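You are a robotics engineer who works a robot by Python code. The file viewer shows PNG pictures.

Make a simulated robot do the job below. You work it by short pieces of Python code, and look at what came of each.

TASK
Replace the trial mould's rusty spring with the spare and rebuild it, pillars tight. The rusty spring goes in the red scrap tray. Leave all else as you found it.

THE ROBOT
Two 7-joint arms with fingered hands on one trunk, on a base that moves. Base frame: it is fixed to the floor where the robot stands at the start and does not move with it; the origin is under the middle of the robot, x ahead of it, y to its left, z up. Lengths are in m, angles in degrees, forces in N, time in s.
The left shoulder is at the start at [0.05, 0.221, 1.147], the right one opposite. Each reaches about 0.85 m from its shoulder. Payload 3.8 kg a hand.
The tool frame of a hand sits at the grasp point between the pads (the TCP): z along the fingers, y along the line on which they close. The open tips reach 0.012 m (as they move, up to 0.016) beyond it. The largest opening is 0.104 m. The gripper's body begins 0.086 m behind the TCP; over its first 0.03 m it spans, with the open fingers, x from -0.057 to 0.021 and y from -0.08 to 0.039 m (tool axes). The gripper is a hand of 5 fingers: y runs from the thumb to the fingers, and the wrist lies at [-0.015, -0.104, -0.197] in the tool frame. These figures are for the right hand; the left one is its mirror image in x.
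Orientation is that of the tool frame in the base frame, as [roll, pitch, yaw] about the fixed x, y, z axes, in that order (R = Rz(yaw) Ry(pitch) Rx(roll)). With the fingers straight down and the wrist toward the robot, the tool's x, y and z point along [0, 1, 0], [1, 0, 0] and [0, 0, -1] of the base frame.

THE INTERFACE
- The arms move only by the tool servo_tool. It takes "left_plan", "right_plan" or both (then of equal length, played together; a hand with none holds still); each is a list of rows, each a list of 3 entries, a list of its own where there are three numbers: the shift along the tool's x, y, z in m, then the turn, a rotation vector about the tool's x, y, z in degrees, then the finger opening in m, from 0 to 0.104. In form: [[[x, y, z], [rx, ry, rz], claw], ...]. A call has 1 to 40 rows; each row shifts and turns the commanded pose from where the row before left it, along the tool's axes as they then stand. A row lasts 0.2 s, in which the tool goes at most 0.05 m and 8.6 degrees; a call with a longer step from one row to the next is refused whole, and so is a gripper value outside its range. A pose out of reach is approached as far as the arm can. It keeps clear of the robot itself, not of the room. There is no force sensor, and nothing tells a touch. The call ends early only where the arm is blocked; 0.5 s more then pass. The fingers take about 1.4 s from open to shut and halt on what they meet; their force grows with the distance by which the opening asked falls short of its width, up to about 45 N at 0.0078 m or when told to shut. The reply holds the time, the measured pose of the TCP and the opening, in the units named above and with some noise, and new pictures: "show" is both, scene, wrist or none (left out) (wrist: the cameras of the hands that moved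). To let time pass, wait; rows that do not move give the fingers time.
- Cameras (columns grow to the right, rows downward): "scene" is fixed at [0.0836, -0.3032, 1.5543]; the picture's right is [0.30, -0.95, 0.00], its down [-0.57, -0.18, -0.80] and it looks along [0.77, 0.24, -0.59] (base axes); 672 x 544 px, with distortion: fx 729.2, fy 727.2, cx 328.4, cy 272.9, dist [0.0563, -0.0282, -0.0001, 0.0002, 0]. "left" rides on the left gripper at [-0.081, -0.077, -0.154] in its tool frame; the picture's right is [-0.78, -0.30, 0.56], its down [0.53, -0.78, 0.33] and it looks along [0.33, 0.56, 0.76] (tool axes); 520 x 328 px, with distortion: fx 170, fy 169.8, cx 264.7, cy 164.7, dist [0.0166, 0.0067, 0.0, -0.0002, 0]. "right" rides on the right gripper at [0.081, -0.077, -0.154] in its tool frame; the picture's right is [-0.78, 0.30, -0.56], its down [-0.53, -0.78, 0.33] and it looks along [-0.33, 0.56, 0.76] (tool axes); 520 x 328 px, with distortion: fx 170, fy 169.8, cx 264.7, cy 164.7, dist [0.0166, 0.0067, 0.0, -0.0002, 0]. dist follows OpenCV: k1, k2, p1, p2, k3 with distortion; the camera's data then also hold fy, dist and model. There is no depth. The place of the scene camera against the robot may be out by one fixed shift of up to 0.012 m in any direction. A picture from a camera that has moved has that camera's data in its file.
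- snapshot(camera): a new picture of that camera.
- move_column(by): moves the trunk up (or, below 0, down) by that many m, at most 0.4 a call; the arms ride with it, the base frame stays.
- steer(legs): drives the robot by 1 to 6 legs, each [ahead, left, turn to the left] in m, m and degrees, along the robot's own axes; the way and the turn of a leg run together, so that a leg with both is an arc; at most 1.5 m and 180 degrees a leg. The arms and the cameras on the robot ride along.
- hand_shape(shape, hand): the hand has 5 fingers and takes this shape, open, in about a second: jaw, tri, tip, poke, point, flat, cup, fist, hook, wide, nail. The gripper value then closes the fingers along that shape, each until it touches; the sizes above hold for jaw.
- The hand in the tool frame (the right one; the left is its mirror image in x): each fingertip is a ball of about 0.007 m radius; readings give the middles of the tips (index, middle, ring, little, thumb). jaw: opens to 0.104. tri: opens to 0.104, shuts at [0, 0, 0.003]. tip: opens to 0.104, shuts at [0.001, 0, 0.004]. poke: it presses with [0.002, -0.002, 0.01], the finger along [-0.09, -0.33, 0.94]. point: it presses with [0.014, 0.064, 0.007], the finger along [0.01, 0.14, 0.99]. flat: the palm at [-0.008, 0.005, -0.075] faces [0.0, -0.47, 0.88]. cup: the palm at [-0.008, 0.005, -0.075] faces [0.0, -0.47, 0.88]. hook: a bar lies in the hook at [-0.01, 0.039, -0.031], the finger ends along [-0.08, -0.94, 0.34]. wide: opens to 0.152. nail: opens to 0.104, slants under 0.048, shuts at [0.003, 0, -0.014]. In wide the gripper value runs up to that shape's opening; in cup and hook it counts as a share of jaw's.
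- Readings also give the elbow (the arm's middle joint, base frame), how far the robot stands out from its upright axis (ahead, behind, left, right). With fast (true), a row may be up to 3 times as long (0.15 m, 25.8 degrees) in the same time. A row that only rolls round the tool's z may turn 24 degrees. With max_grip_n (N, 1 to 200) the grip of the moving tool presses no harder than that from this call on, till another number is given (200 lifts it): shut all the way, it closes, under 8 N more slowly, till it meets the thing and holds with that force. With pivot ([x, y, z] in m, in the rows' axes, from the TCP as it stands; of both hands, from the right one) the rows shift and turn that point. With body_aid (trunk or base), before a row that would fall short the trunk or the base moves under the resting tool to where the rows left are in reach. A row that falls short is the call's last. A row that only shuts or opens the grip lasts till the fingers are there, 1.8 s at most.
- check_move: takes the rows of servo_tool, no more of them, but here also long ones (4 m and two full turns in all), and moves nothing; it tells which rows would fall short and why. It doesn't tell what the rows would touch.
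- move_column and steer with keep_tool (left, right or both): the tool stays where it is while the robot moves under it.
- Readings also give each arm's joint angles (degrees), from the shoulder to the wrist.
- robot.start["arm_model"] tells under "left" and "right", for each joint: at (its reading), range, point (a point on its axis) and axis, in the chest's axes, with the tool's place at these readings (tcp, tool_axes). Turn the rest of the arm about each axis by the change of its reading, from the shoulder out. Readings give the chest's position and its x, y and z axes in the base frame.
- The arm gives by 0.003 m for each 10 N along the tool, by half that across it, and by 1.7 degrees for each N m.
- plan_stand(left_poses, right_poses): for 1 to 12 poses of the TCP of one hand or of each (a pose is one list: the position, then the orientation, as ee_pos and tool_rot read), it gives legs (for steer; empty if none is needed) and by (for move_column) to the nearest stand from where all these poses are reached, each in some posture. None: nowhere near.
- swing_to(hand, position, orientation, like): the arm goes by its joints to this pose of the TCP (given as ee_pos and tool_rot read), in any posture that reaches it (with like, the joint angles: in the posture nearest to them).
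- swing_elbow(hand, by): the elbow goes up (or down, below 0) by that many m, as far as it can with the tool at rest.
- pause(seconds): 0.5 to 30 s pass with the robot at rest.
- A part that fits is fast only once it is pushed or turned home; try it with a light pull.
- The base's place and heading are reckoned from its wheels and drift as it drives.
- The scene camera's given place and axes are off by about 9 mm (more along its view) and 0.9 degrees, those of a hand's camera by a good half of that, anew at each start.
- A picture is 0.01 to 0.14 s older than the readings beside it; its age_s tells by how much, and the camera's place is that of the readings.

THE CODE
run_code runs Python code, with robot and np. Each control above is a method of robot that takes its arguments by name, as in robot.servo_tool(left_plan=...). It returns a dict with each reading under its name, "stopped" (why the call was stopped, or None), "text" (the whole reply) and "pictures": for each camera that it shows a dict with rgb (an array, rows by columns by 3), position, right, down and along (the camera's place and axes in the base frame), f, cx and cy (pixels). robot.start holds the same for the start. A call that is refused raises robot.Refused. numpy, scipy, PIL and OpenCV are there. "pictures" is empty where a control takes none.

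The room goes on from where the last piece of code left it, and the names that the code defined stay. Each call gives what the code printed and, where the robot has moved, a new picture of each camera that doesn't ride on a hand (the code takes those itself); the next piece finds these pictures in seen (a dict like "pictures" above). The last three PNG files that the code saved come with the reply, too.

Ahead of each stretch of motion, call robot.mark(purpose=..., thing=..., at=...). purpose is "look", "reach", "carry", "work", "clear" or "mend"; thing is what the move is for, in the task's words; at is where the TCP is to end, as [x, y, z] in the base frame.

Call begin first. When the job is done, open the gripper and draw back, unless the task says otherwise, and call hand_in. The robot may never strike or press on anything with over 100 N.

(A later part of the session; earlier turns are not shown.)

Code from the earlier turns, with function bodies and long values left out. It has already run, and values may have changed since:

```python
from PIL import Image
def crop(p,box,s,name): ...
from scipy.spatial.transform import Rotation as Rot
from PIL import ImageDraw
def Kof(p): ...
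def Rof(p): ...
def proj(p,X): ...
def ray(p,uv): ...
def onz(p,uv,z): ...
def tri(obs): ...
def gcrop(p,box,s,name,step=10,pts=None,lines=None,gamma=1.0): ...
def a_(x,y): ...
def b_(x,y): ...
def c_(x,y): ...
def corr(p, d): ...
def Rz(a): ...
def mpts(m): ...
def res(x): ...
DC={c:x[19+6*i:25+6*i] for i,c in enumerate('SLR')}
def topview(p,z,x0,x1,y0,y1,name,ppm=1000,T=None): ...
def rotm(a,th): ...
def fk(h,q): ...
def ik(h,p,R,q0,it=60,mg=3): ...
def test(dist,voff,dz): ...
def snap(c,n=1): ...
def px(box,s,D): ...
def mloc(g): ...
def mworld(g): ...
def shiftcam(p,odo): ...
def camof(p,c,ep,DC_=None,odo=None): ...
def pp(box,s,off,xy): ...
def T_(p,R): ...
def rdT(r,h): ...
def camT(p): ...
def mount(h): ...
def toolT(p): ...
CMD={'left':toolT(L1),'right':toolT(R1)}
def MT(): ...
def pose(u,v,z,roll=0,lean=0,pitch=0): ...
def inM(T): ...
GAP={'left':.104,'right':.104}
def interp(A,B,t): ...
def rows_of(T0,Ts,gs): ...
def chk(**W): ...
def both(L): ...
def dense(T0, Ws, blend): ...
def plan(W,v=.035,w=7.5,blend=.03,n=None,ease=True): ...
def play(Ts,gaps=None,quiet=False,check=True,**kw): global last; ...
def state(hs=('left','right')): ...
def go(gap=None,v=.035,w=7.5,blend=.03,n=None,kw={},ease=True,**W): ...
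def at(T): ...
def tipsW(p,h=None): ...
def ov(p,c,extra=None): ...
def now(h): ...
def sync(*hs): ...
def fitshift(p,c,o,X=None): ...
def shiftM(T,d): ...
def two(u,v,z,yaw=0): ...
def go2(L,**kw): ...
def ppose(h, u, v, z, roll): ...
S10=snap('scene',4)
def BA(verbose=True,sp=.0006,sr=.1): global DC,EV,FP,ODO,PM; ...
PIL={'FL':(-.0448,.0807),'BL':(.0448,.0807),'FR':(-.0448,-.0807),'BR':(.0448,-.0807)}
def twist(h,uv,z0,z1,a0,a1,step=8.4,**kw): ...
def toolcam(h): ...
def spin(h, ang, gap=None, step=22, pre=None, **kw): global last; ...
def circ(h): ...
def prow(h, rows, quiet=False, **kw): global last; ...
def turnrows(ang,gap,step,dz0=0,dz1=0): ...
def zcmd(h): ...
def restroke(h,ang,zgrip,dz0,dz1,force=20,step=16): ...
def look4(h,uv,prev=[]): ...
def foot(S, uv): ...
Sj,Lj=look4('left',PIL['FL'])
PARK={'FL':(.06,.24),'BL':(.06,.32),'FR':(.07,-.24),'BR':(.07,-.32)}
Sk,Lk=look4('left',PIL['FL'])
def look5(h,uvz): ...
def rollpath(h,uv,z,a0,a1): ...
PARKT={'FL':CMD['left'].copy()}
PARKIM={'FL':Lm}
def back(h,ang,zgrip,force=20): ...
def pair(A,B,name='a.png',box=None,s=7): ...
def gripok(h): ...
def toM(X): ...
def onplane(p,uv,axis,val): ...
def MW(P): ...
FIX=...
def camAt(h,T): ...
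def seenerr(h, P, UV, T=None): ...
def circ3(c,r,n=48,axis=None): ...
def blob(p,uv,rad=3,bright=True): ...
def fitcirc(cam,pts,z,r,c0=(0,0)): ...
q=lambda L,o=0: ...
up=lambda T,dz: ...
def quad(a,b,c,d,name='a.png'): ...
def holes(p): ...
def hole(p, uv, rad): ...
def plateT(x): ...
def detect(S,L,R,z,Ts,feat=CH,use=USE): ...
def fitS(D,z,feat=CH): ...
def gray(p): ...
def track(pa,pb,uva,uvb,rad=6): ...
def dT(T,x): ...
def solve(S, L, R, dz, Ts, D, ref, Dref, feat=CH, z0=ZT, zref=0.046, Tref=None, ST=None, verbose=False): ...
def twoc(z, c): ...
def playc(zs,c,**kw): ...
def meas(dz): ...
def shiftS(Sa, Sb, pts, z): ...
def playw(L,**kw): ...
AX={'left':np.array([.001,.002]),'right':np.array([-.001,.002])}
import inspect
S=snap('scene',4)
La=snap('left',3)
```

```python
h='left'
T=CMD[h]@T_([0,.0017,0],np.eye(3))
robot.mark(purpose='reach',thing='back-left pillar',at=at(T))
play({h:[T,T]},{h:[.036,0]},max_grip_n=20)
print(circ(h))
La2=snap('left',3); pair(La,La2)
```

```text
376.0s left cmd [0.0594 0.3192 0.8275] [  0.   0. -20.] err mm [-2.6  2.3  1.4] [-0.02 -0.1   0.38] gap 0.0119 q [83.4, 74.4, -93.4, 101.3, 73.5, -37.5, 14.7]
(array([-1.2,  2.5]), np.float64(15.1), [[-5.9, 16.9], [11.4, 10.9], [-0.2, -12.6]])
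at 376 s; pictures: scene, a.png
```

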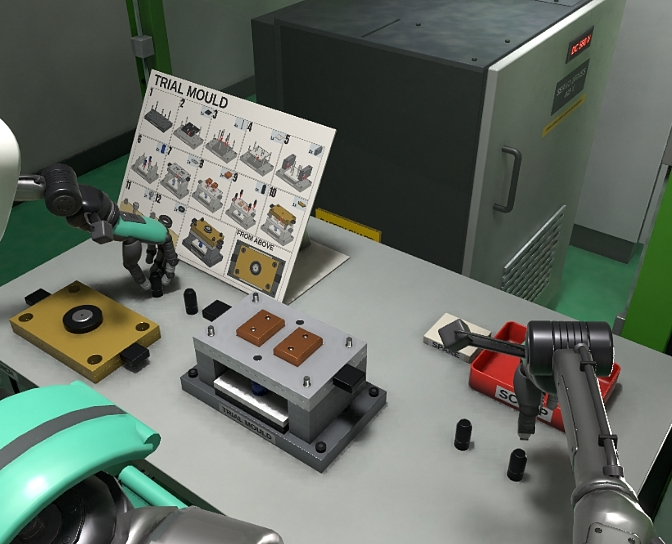

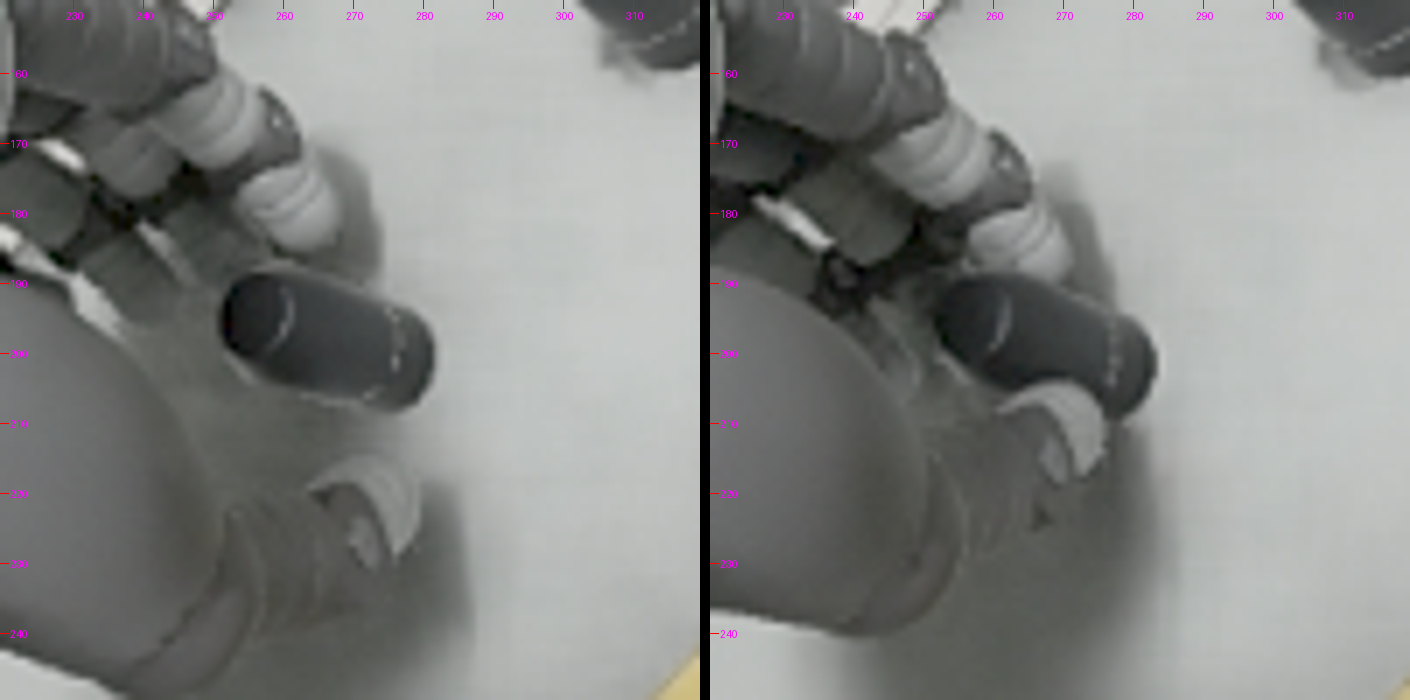

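```python
def pov(h,H,c,zb=.026,r=.009,s=12,box=None,name=None):
    tc=toolcam(h); box=box or ((240,175,300,225) if h=='left' else (230,175,290,225))
    L=[proj(tc,circ3([c[0],c[1],z],rr)) for z,rr in [(zb,r),(zb-.0416,.006)]]
    return gcrop(H,box,s,name,lines=L,gamma=.5,step=5)
im=Image.new('RGB',(1450,1210))
im.paste(pov('left',La2,(-.0012,.0025)),(0,0)); im.paste(pov('left',PARKIM['BL'],(.001,.002)),(730,0))
im.paste(pov('left',Lj,(.001,.002)),(0,610)); im.paste(pov('left',Lk,(.001,.002)),(730,610)); im.save('a.png')
```

```text
at 376 s; pictures: a.png
```

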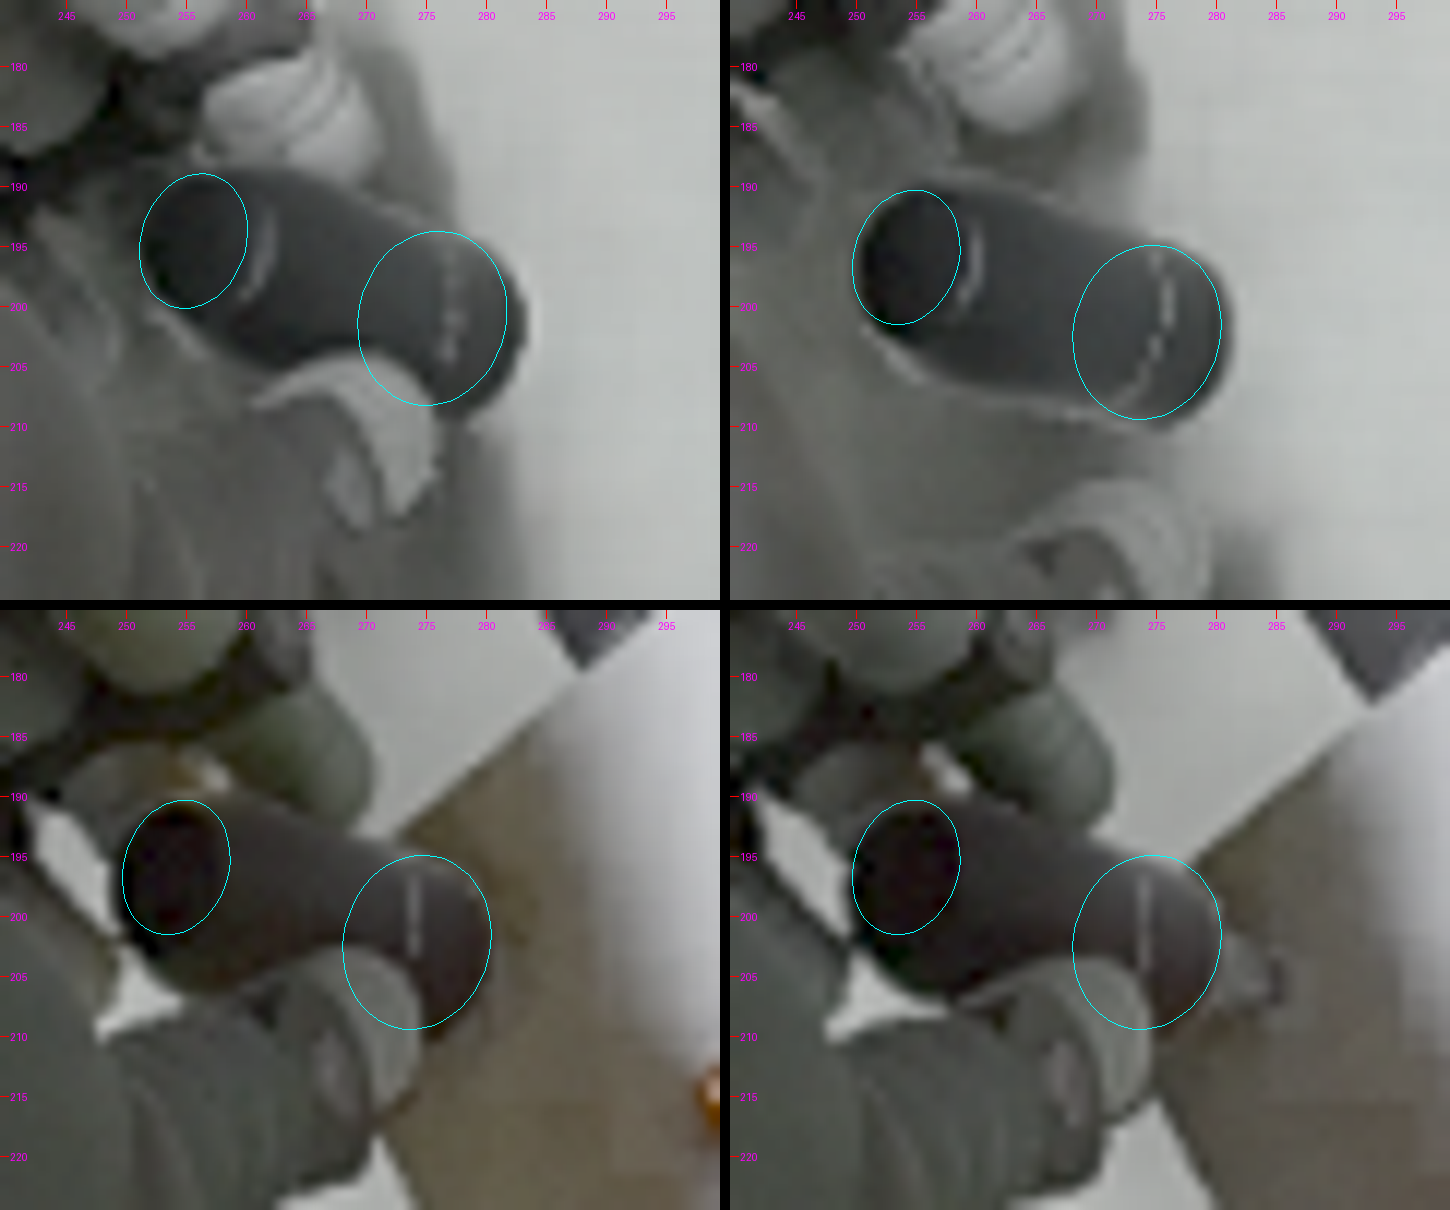

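```python
AX['left']=np.array([-.0015,.0022]); h='left'
uv=PIL['BL']; T1=ppose(h,*uv,.953,92)
W=[up(CMD[h],.06),ppose(h,.058,.29,.975,5),ppose(h,.05,.18,.985,55),ppose(h,*uv,.98,92),T1]
robot.mark(purpose='carry',thing='back-left pillar',at=at(T1))
go(left=W,v=.03,blend=.025)
print(circ(h))
Sp,Hp=look5(h,(*uv,.925))
```

```text
380.3s left cmd [0.0434 0.0784 0.953 ] [ 0.  0. 92.] err mm [-0.2  1.7  0.8] [-0.18  0.17  0.24] gap 0.0101 q [112.7, 10.3, -110.0, 75.9, 92.2, -110.4, 152.8]
(array([-1.6,  3.1]), np.float64(14.5), [[-5.9, 16.9], [11.0, 10.2], [-1.1, -11.4]])
at 380 s; pictures: scene, a.png
```

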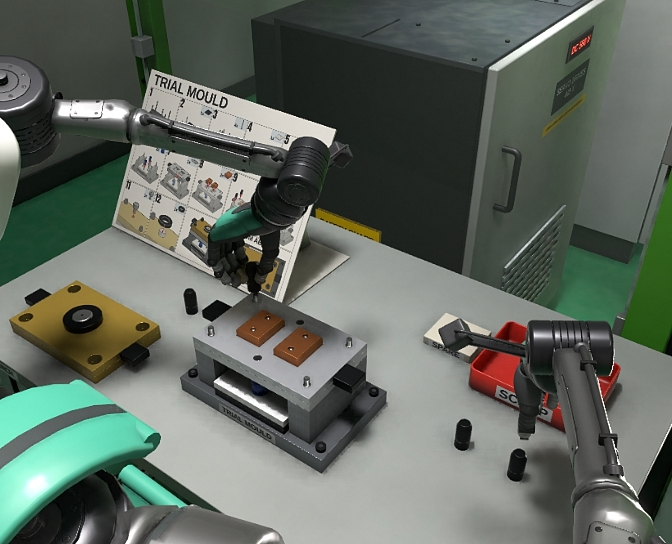

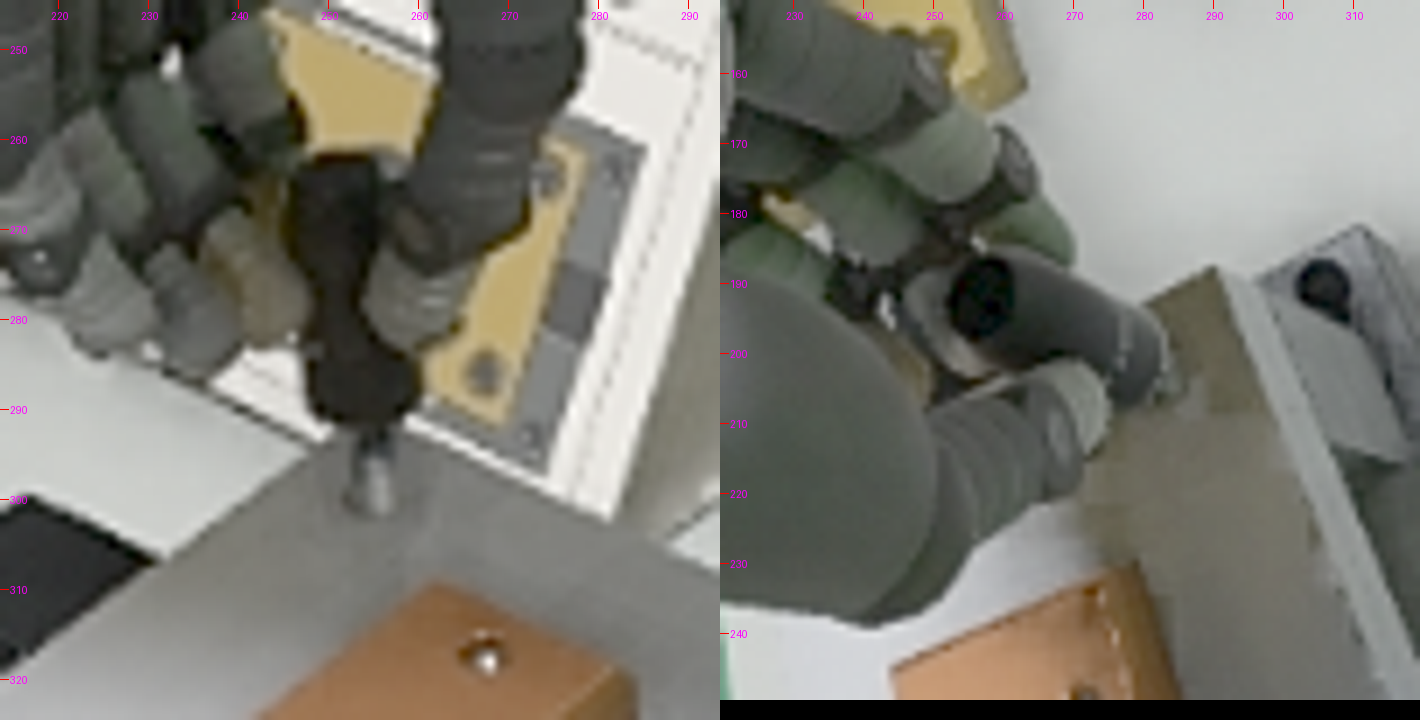

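```python
def pmodel(b,t):
    # circles of a pillar with bottom centre b and top direction t (mould frame)
    t=np.array(t,float); t/=np.linalg.norm(t); e1=np.cross([0,1,0],t); e1/=np.linalg.norm(e1); e2=np.cross(t,e1); a=np.linspace(0,2*np.pi,49)[:,None]
    return [np.array(b)+t*s+r*(np.cos(a)*e1+np.sin(a)*e2) for s,r in [(0,.009),(.034,.009),(.0416,.0068)]]
def stud(uv): return [circ3([*uv,.9074],.004),circ3([*uv,.919],.004)]
def ov2(h,S,H,uv,b,t=(0,0,1),d=(0,0,0),name='a.png'):
    cs=camof(S,'S',0); ch=camAt(h,shiftM(CMD[h],d)); C=pmodel(b,t)+stud(uv)
    c=proj(cs,MW([[*uv,.935]]))[0].astype(int)
    im=Image.new('RGB',(1500,780)); im.paste(gcrop(S,(c[0]-20,c[1]-32,c[0]+20,c[1]+28),13,None,gamma=.45,step=5,lines=[proj(cs,MW(x)) for x in C]),(0,0))
    im.paste(gcrop(H,(240,170,305,225) if h=='left' else (225,170,290,225),14,None,gamma=.45,step=5,lines=[proj(ch,MW(x)) for x in C]),(530,0)); 
    if name: im.save(name)
    return im
Sp=snap('scene',8); Hp=snap('left',8)
ov2(h,Sp,Hp,uv,(*uv,.926))
ov2(h,S10,Hp,uv,(*uv,.9074),name='b.png')
```

```text
at 380 s; pictures: a.png, b.png
```

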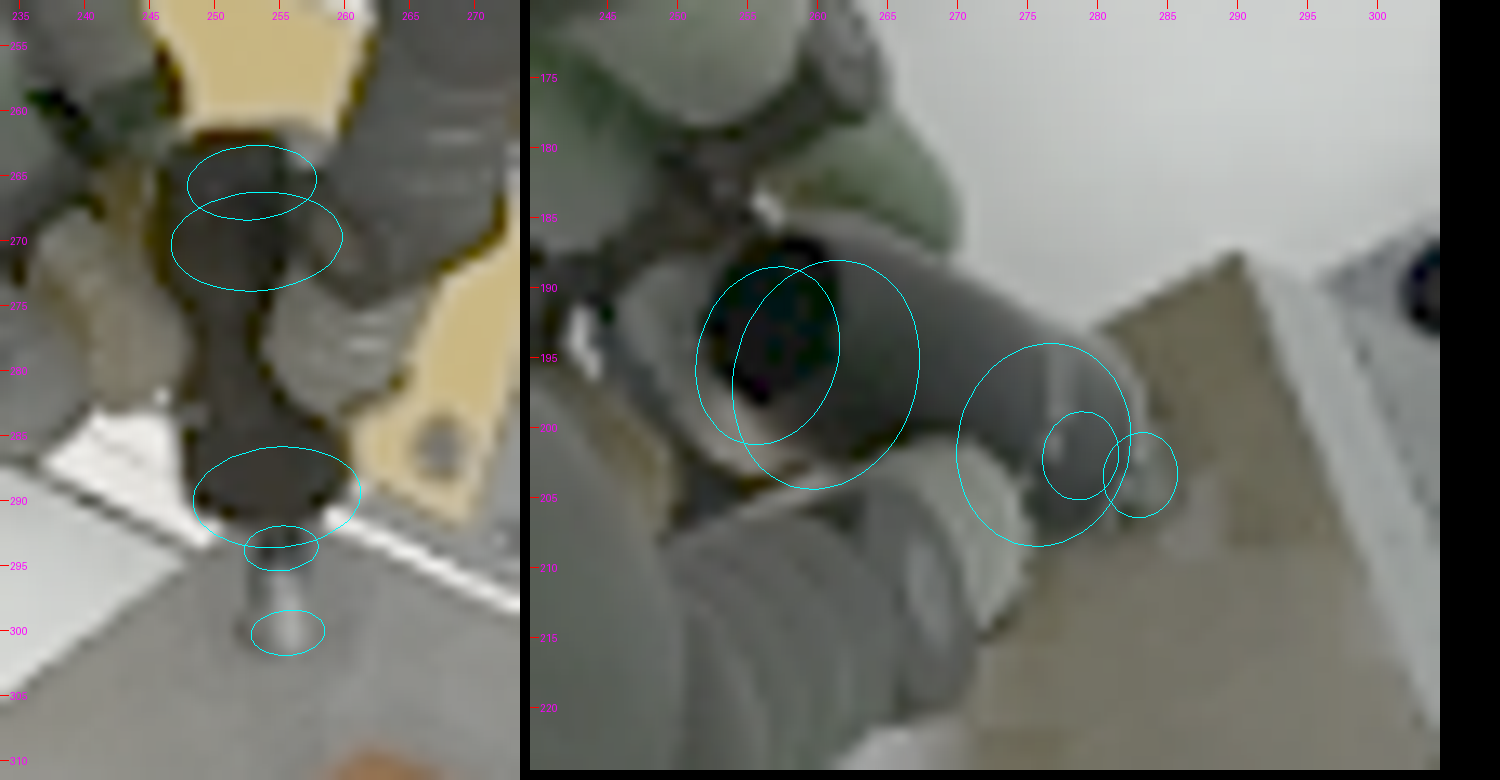

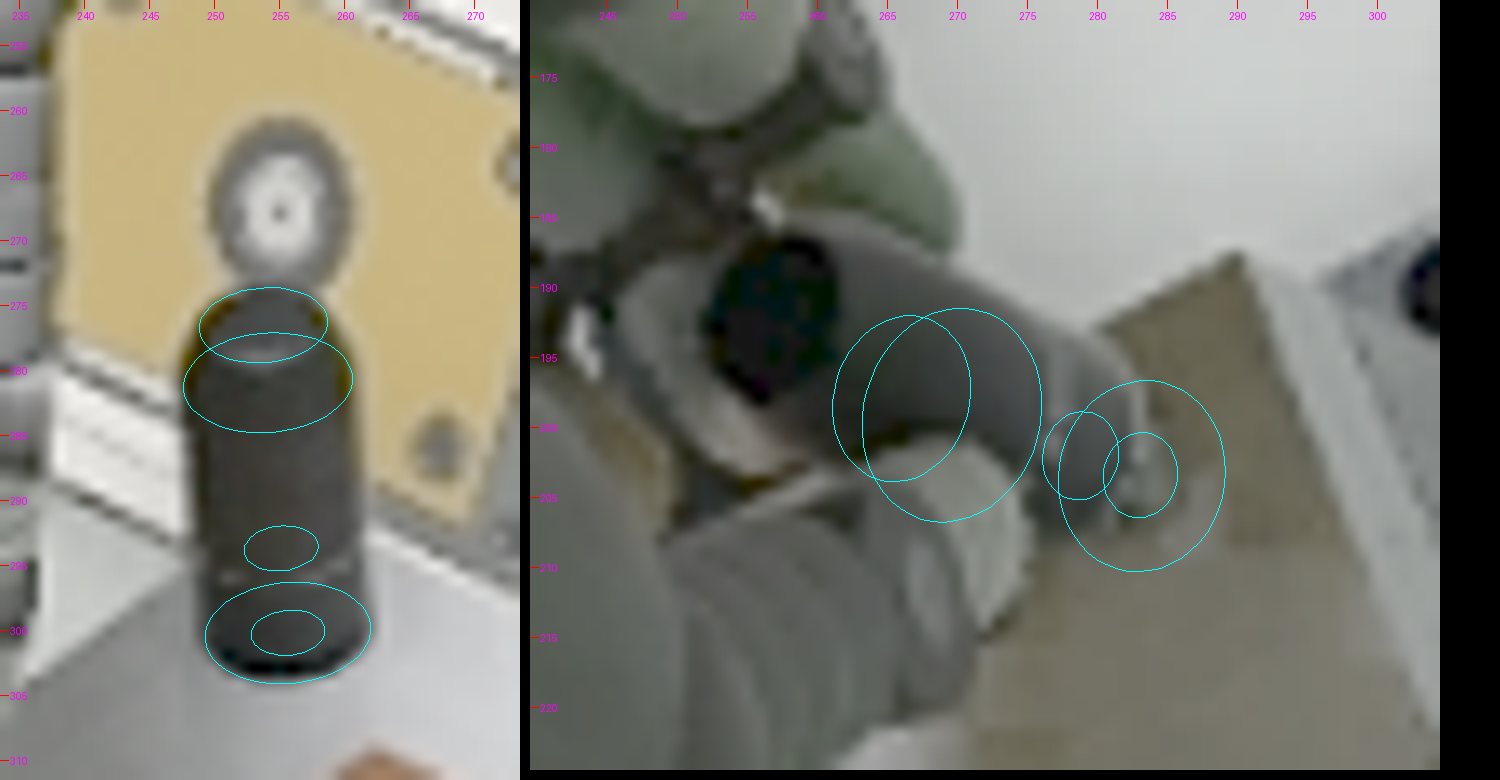

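```python
OFF=np.array([0,-.001]); uvc=np.array(uv)+OFF
play({h:[ppose(h,*uvc,z,92) for z in (.949,.946,.9435,.941)]})
print(circ(h))
Sp=snap('scene',8); Hp=snap('left',8); ov2(h,Sp,Hp,uv,(*uv,.9155),d=(0,.001,0)); print(foot(Sp,uv),foot(S10,uv))
```

```text
381.5s left cmd [0.0434 0.0774 0.941 ] [ 0.  0. 92.] err mm [0.7 1.5 2.1] [-0.08  0.33  0.22] gap 0.0102 q [111.4, 10.0, -110.3, 75.4, 91.4, -109.6, 153.0]
(array([-1.6,  3.1]), np.float64(14.5), [[-5.9, 16.9], [11.0, 10.2], [-1.1, -11.4]])
299.47 304.05
at 381 s; pictures: scene, a.png
```

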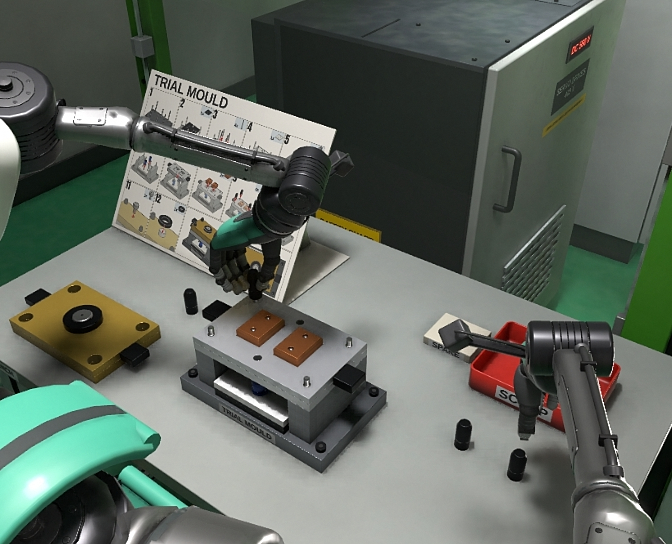

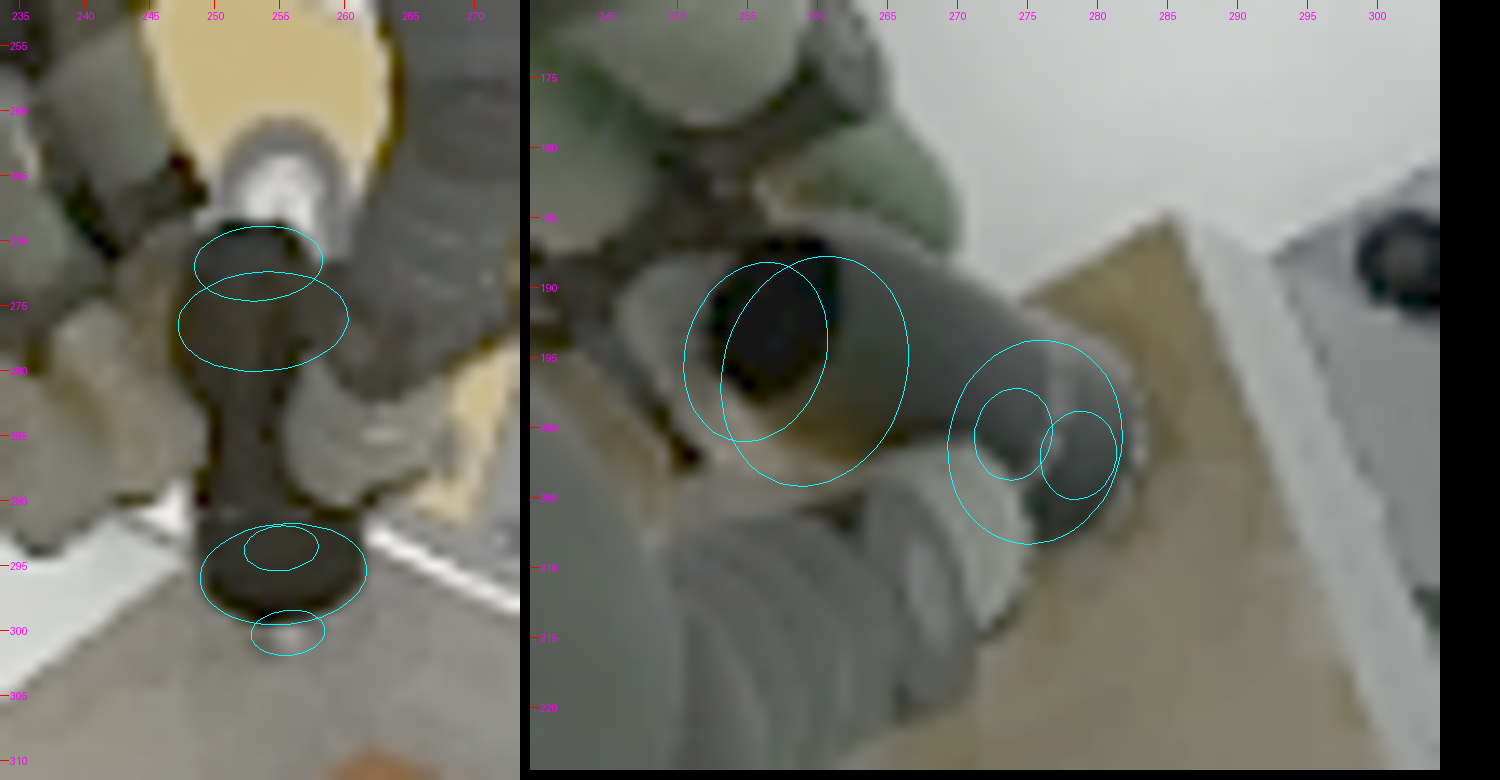

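```python
robot.mark(purpose='work',thing='back-left pillar',at=at(ppose(h,*uvc,.935,-198)))
prow(h,[(-.0025,0,0),(-.002,0,0)]+turnrows(-290,0,16,0,-.001),max_grip_n=20)
print(circ(h))
Sp=snap('scene',8); Hp=snap('left',8); ov2(h,Sp,Hp,uv,(*uv,.9115)); print(foot(Sp,uv),foot(S10,uv))
```

```text
386.3s left cmd [0.0464 0.0776 0.9355] [  0.   0. 162.] err mm [ 0.3 -0.4  3.8] [0.47 0.17 0.04] gap 0.01 q [106.0, 1.1, -115.1, 39.4, 126.4, -115.9, -161.0]
(array([-1.1,  2.2]), np.float64(14.1), [[-4.9, 15.8], [11.6, 8.4], [-0.3, -11.9]])
301.89 304.05
at 386 s; pictures: scene, a.png
```

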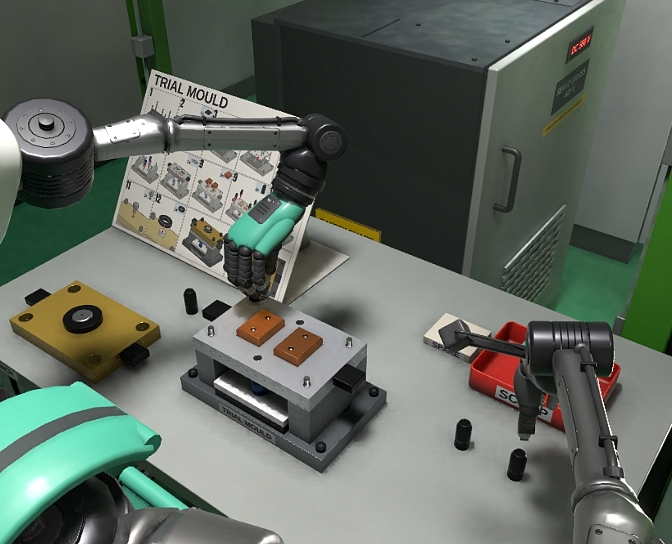

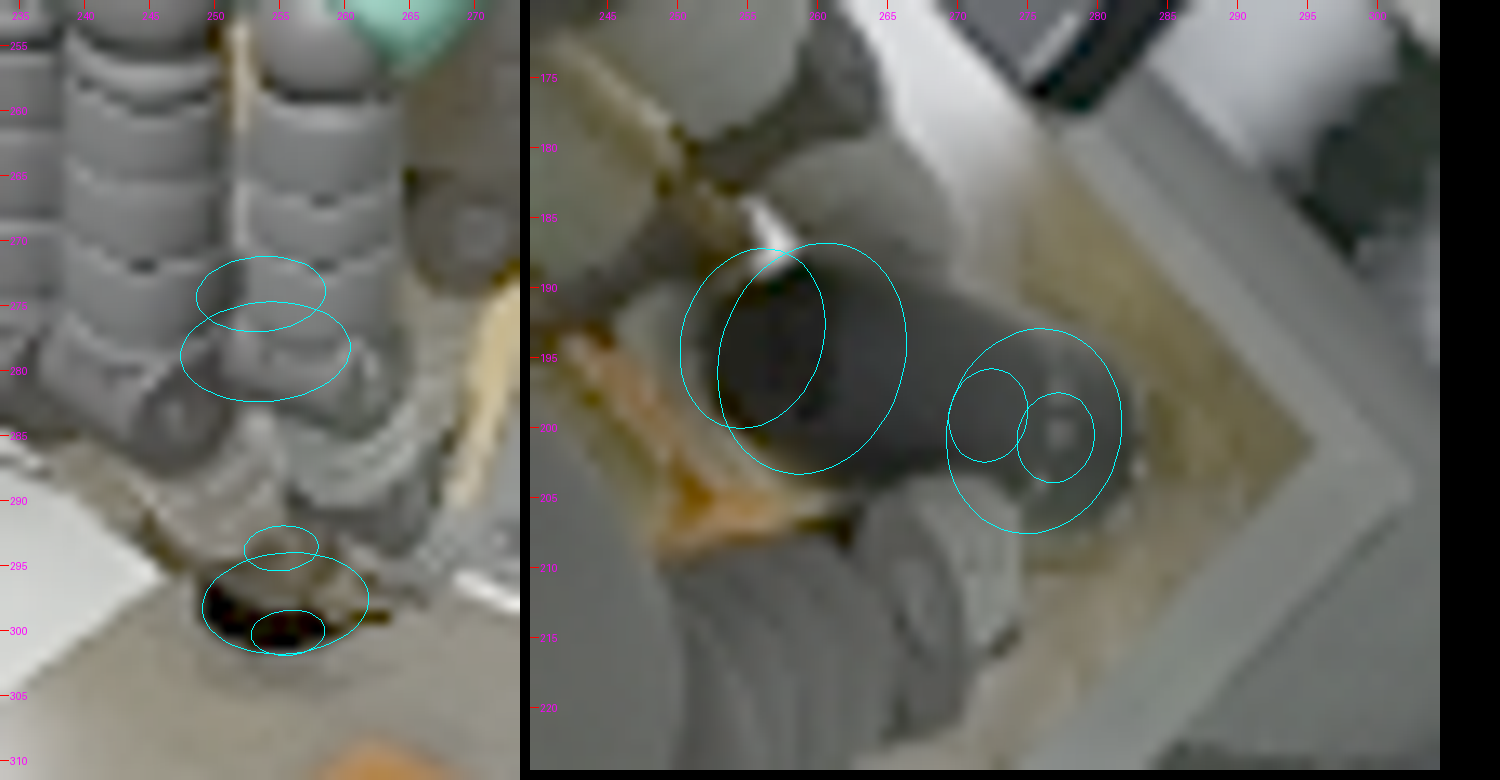

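```python
def prow2(h,R_,quiet=False,**kw):
    global last
    pv=[float(AX[h][0]),float(AX[h][1]),0.]
    R_=[[[float(x) for x in r[0]],[float(x) for x in r[1]],float(r[2])] for r in R_]
    t=robot.check_move(**{h+'_plan':R_},pivot=pv)['text']
    if not t.startswith('every row is in reach'): print('NOT RUN',t); raise RuntimeError
    last=robot.servo_tool(**{h+'_plan':R_},pivot=pv,**kw)
    Pv=T_(pv,np.eye(3)); T=CMD[h]@Pv
    for d,w,g in R_: T=T@T_(d,Rot.from_rotvec(w,degrees=True).as_matrix())
    CMD[h]=T@np.linalg.inv(Pv); GAP[h]=R_[-1][2]
    if not quiet: state([h])
    if last['stopped']: print('STOPPED',last['stopped']); raise RuntimeError
def rowsT(rows): return [[[0,0,-dz],[0,0,-a],g] for dz,a,g in rows]
def rollof(h): return inM(CMD[h])[5]
def rewind(h,uv,ang,zgrip,force=20,quiet=True):
    # open, roll back by ang while centring on uv with the present AX, grip again
    R_=rowsT([(0,0,.036)]+turnrows(ang,.036,22)+[(0,0,0)])
    d=(np.linalg.inv(CMD[h])@ppose(h,*uv,zgrip,rollof(h)))[:3,3]
    R_[1][0]=list(d)
    prow2(h,R_,max_grip_n=force,quiet=quiet); print('  grip',circ(h))
def stroke(h,ang,dz0=-.0005,dz1=-.0005,step=16,**kw):
    prow(h,turnrows(ang,0,step,dz0,dz1),**kw); print('  end ',circ(h))
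AX['left']=np.array([.001,.002]); uvc=np.array(uv)+[0,-.0005]
rewind(h,uvc,290,.9365); print(foot(snap('scene',6),uv))
stroke(h,-290); print(foot(snap('scene',6),uv))
rewind(h,uvc,290,.9355); print(foot(snap('scene',6),uv))
stroke(h,-290); print(foot(snap('scene',6),uv))
Sp,Hp=look4(h,uv)
```

```text
grip (array([1.7, 1.4]), np.float64(15.0), [[-5.4, 14.6], [10.9, 13.2], [0.6, -13.6]])
302.34
397.6s left cmd [0.047  0.0805 0.9355] [  0.   0. 162.] err mm [ 0.   0.1 -0.2] [ 0.2  -0.15  0.37] gap 0.0126 q [106.5, 0.6, -118.0, 38.7, 128.6, -115.5, -161.8]
  end  (array([2. , 2.2]), np.float64(14.0), [[-6.8, 13.1], [10.6, 13.2], [-1.2, -11.4]])
302.6
  grip (array([1.3, 0.8]), np.float64(14.5), [[-6.2, 13.2], [10.8, 11.8], [-0.3, -13.7]])
302.76
409.1s left cmd [0.047  0.0805 0.9345] [  0.   0. 162.] err mm [0.3 2.1 1.4] [-0.02 -0.09  0.48] gap 0.0115 q [106.7, 1.3, -116.6, 39.7, 127.5, -115.7, -160.9]
  end  (array([3.2, 1.3]), np.float64(14.5), [[-5.9, 12.6], [11.9, 12.9], [0.9, -13.1]])
303.63
at 409 s; pictures: scene, a.png
```

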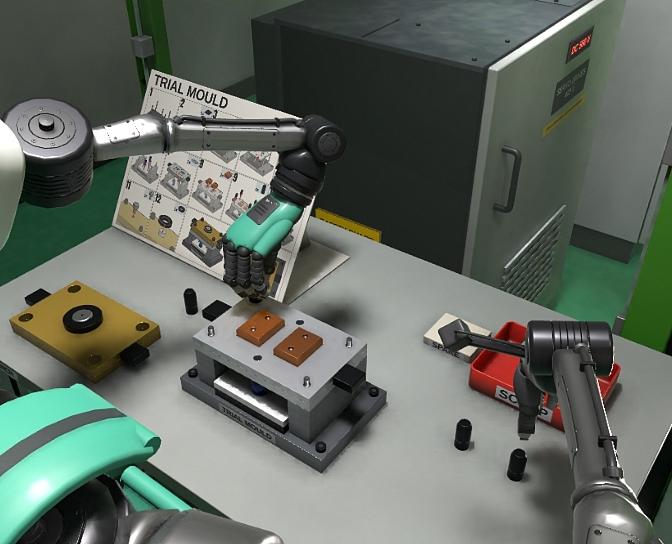

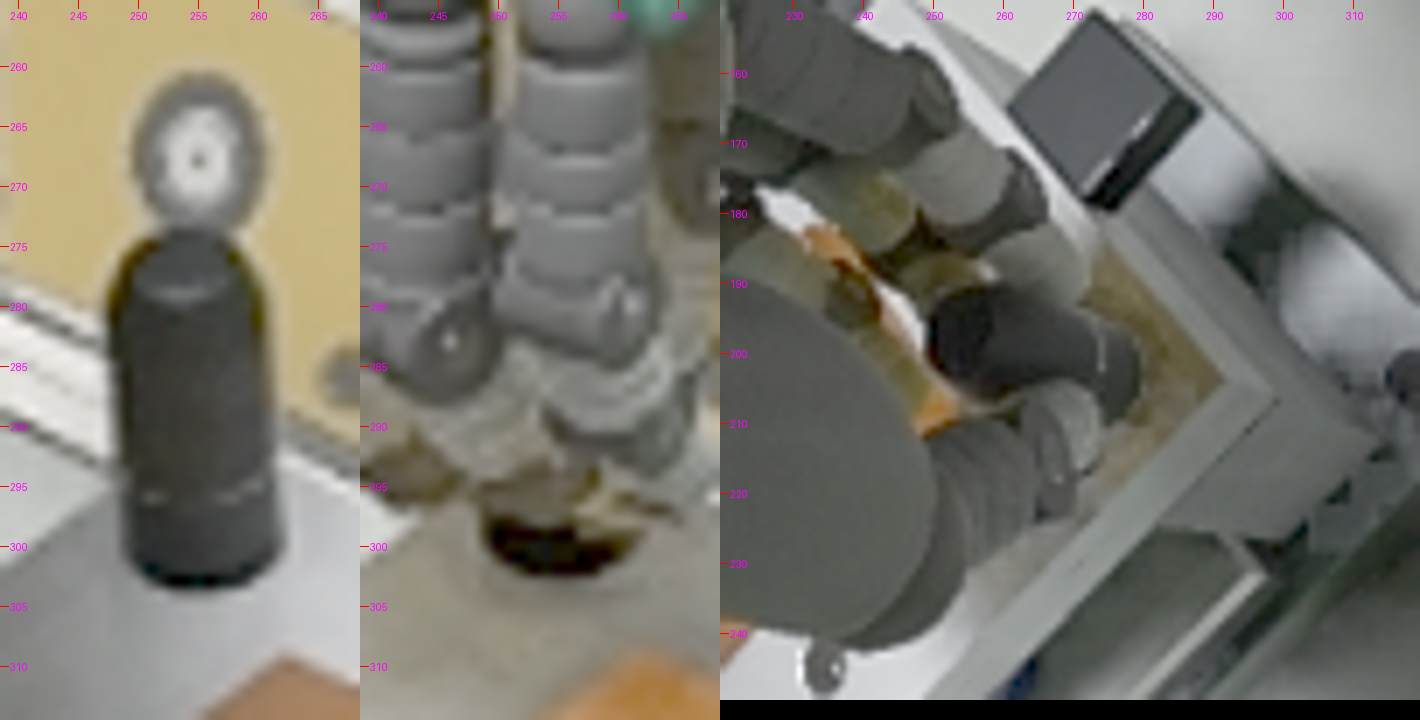

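```python
AX['left']=np.array([.0003,.002]); uvc=np.array(uv)+[0,-.0007]
rewind(h,uvc,290,.9345); Sq3=snap('scene',8)
stroke(h,-290); Sq4=snap('scene',8)
rewind(h,uvc,290,.9335,force=24); Sq5=snap('scene',8)
stroke(h,-290,dz0=-.0003,dz1=-.0003); Sq6=snap('scene',8)
def strip(Ss,uv,name='a.png',s=11):
    c=proj(camof(Ss[0],'S',0),MW([[*uv,.93]]))[0].astype(int); box=(c[0]-13,c[1]-32,c[0]+13,c[1]+28)
    im=Image.new('RGB',(26*s*len(Ss),60*s))
    for i,S_ in enumerate(Ss): im.paste(gcrop(S_,box,s,None,gamma=.45,step=5),(26*s*i,0))
    im.save(name); print([foot(S_,uv) for S_ in Ss])
strip([S10,Sq3,Sq4,Sq5,Sq6],uv)
```

```text
grip (array([0.8, 1.5]), np.float64(14.7), [[-7.3, 13.8], [11.4, 11.8], [-0.1, -13.2]])
420.6s left cmd [0.0468 0.0797 0.9335] [  0.   0. 162.] err mm [1.3 1.4 0.4] [0.24 0.11 0.29] gap 0.009 q [106.0, 1.0, -116.6, 39.2, 127.3, -115.3, -161.5]
  end  (array([2.5, 1.9]), np.float64(14.2), [[-5.8, 13.4], [11.3, 13.0], [0.9, -12.2]])
  grip (array([0.6, 0.1]), np.float64(15.1), [[-7.5, 12.8], [11.4, 10.6], [-1.2, -14.9]])
432.6s left cmd [0.0468 0.0797 0.9329] [  0.   0. 162.] err mm [-0.9 -0.3  0.9] [ 0.51 -0.16  0.36] gap 0.0075 q [105.5, 0.8, -116.6, 38.7, 127.3, -115.4, -161.5]
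  end  (array([-0. ,  0.9]), np.float64(14.4), [[-0.7, 15.3], [11.4, 9.7], [-3.9, -12.9]])
[np.float32(304.05), np.float32(303.49), np.float32(303.75), np.float32(303.87), np.float32(304.37)]
at 433 s; pictures: scene, a.png
```

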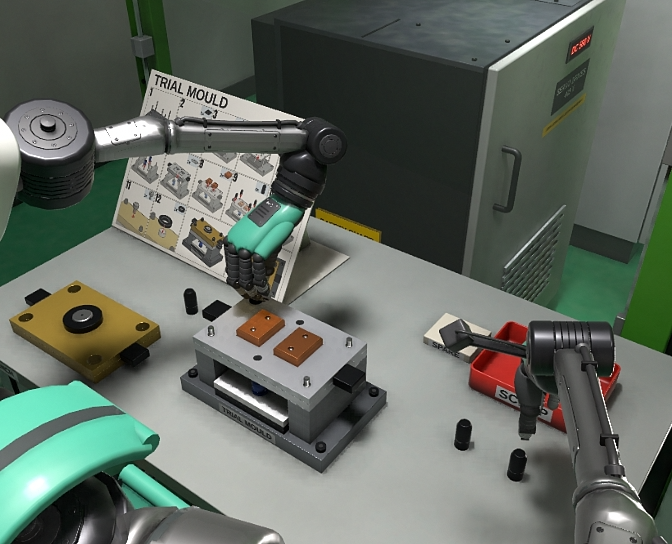

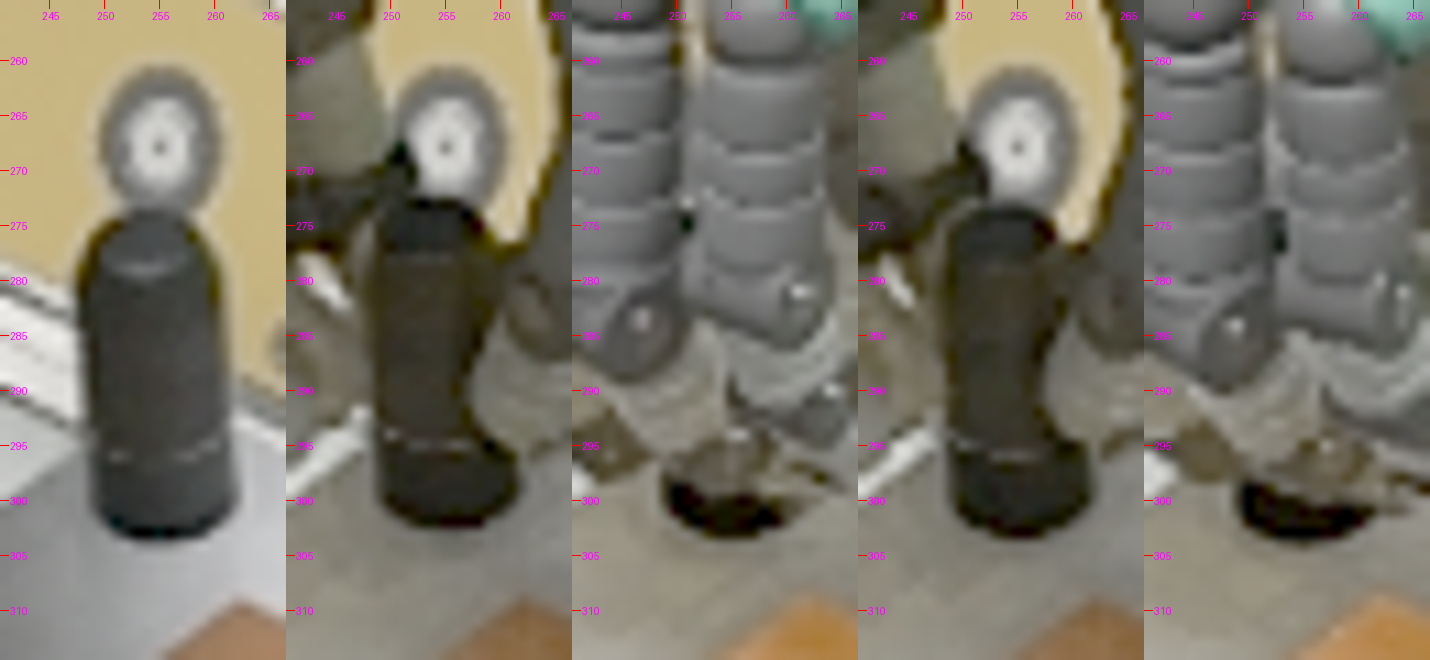

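```python
rewind(h,uvc,100,.9330,force=28)
prow(h,[(0,-8,0)]*5); print(circ(h))
prow(h,[(0,-8,0)]*5); print(circ(h))
Sq7=snap('scene',8); Hq7=snap(h,4)
Sp,Hp=look4(h,uv)
```

```text
grip (array([0.5, 2.3]), np.float64(14.6), [[-5.3, 15.7], [11.4, 12.0], [-0.4, -12.2]])
438.9s left cmd [0.0461 0.0816 0.933 ] [   0.    0. -138.] err mm [ 1.1  1.5 -0.3] [ 0.01 -0.46  0.57] gap 0.0093 q [104.7, 22.3, -105.6, 57.9, 138.5, -91.3, -104.9]
(array([-0.2,  3.4]), np.float64(13.9), [[-7.6, 15.2], [11.7, 10.7], [-2.0, -10.4]])
440.5s left cmd [0.0468 0.0804 0.933 ] [   0.    0. -178.] err mm [ 1.3 -0.6  1.5] [ 0.13 -0.16  0.55] gap 0.0094 q [102.1, 5.9, -105.8, 39.1, 126.8, -113.5, -141.5]
(array([0.9, 2.6]), np.float64(14.6), [[-6.5, 15.1], [13.6, 9.7], [-2.8, -11.5]])
at 440 s; pictures: scene, a.png
```

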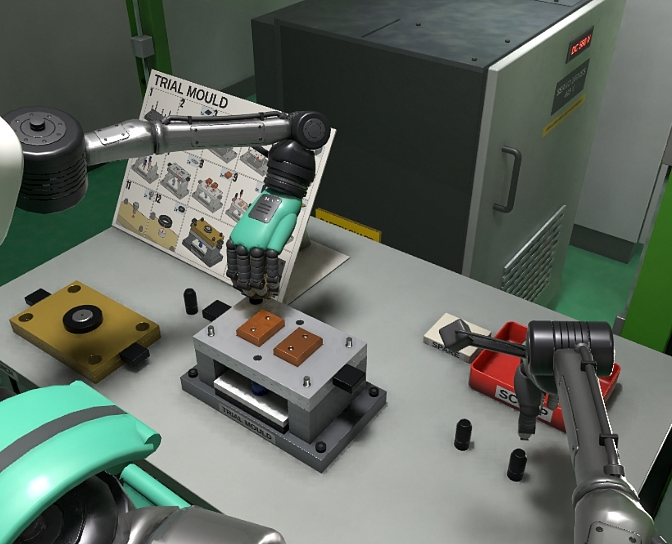

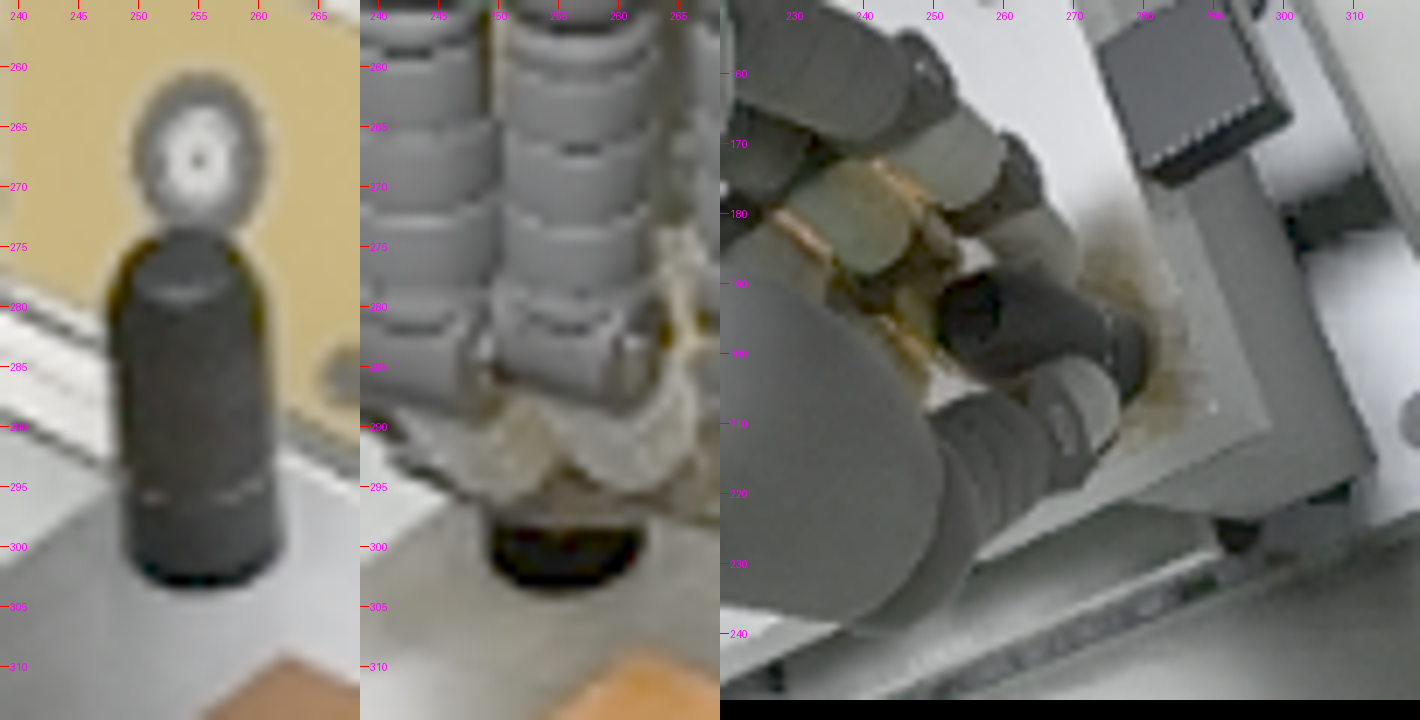

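```python
def prof(S,uv,w=2):
    c=proj(camof(S,'S',0),MW([[*uv,.9074]]))[0]; u=int(round(c[0])); v=int(round(c[1]))
    return np.round(S['f32'][v-2:v+10,u-w:u+w+1].mean((1,2)),1)
Sq7=snap('scene',16)
for S_ in (S10,Sq3,Sq4,Sq5,Sq6,Sq7): print(prof(S_,uv))
def merr(h,n=20):
    E=[]
    for i in range(n):
        p=robot.snapshot(camera=h)['pictures'][h]; p['cam']=h; a=inM(toolT(p)); c=inM(CMD[h]); E.append(np.r_[(a-c)[:3]*1000,((a-c)[3:]+180)%360-180])
    return np.round(np.mean(E,0),2),np.round(np.std(E,0),2)
print(merr(h)); print(merr(h))
print(robot.snapshot(camera='left')['text'][:600])
```

```text
[ 11.8  11.6  10.6  10.6   7.7   1.1  63.  108.4 109.4 112.1 110.4 109.6]
[ 4.   3.4  3.3  1.7  0.4 30.1 38.2 44.9 55.1 58.3 57.  57.5]
[29.6 28.   3.4  0.7  0.4  6.3 45.5 50.6 57.8 62.5 63.4 65.4]
[ 3.8  3.4  3.6  2.5  1.2  4.6 39.2 46.  55.5 59.4 59.2 58.6]
[23.4 27.2 12.1  0.5  0.8  0.2 24.5 55.2 58.4 62.1 60.  64.5]
[26.6  2.2  0.7  1.4  1.1  0.1 17.9 54.5 56.2 62.9 60.7 63.2]
(array([ 1.27, -0.64,  1.51,  0.13, -0.16,  0.55]), array([0., 0., 0., 0., 0., 0.]))
(array([ 1.27, -0.64,  1.51,  0.13, -0.16,  0.55]), array([0., 0., 0., 0., 0., 0.]))
taken
at 440 s; pictures: none, as the robot has not moved
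```

```python
prow(h,[(0,-8,0)]*2); print(circ(h)); Hq8=snap(h,6); Sq8=snap('scene',12); print(prof(Sq8,uv))
robot.mark(purpose='clear',thing='back-left pillar',at=at(CMD[h]))
prow(h,[(0,0,.036)]); Hq9=snap(h,6)
import cv2
def flow(A,B):
    a=cv2.cvtColor(A['rgb'],cv2.COLOR_RGB2GRAY); b=cv2.cvtColor(B['rgb'],cv2.COLOR_RGB2GRAY)
    p=cv2.goodFeaturesToTrack(a,200,.02,8); q,st,e=cv2.calcOpticalFlowPyrLK(a,b,p,None,winSize=(15,15),maxLevel=2)
    im=Image.fromarray(A['rgb']).resize((1560,984),Image.BICUBIC); d=ImageDraw.Draw(im)
    for x,y in zip(p[:,0],q[:,0]):
        if np.linalg.norm(y-x)<4: d.line([tuple(x*3+1),tuple(x*3+1+(y-x)*30)],fill=(255,0,0),width=2); d.ellipse([*(x*3-1),*(x*3+3)],fill=(0,255,255))
    im.save('a.png'); return p[:,0],q[:,0]
p_,q_=flow(Hq8,Hq9)
```

```text
441.4s left cmd [0.0468 0.0798 0.933 ] [  0.   0. 166.] err mm [ 1.2 -1.7  1. ] [ 0.56 -0.18  0.64] gap 0.009 q [104.6, 1.3, -114.2, 37.4, 127.2, -115.7, -157.8]
(array([0., 3.]), np.float64(14.5), [[-6.5, 16.0], [13.5, 8.4], [-4.0, -10.9]])
[27.5 19.3 11.8  0.9  0.7  0.2 20.5 54.2 57.  63.9 63.2 63.7]
442.8s left cmd [0.0468 0.0798 0.933 ] [  0.   0. 166.] err mm [-0.4  1.8  1.9] [ 0.26 -0.06  0.62] gap 0.0358 q [104.8, 1.6, -114.2, 38.0, 127.1, -115.6, -157.6]
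at 443 s; pictures: scene, a.png
```

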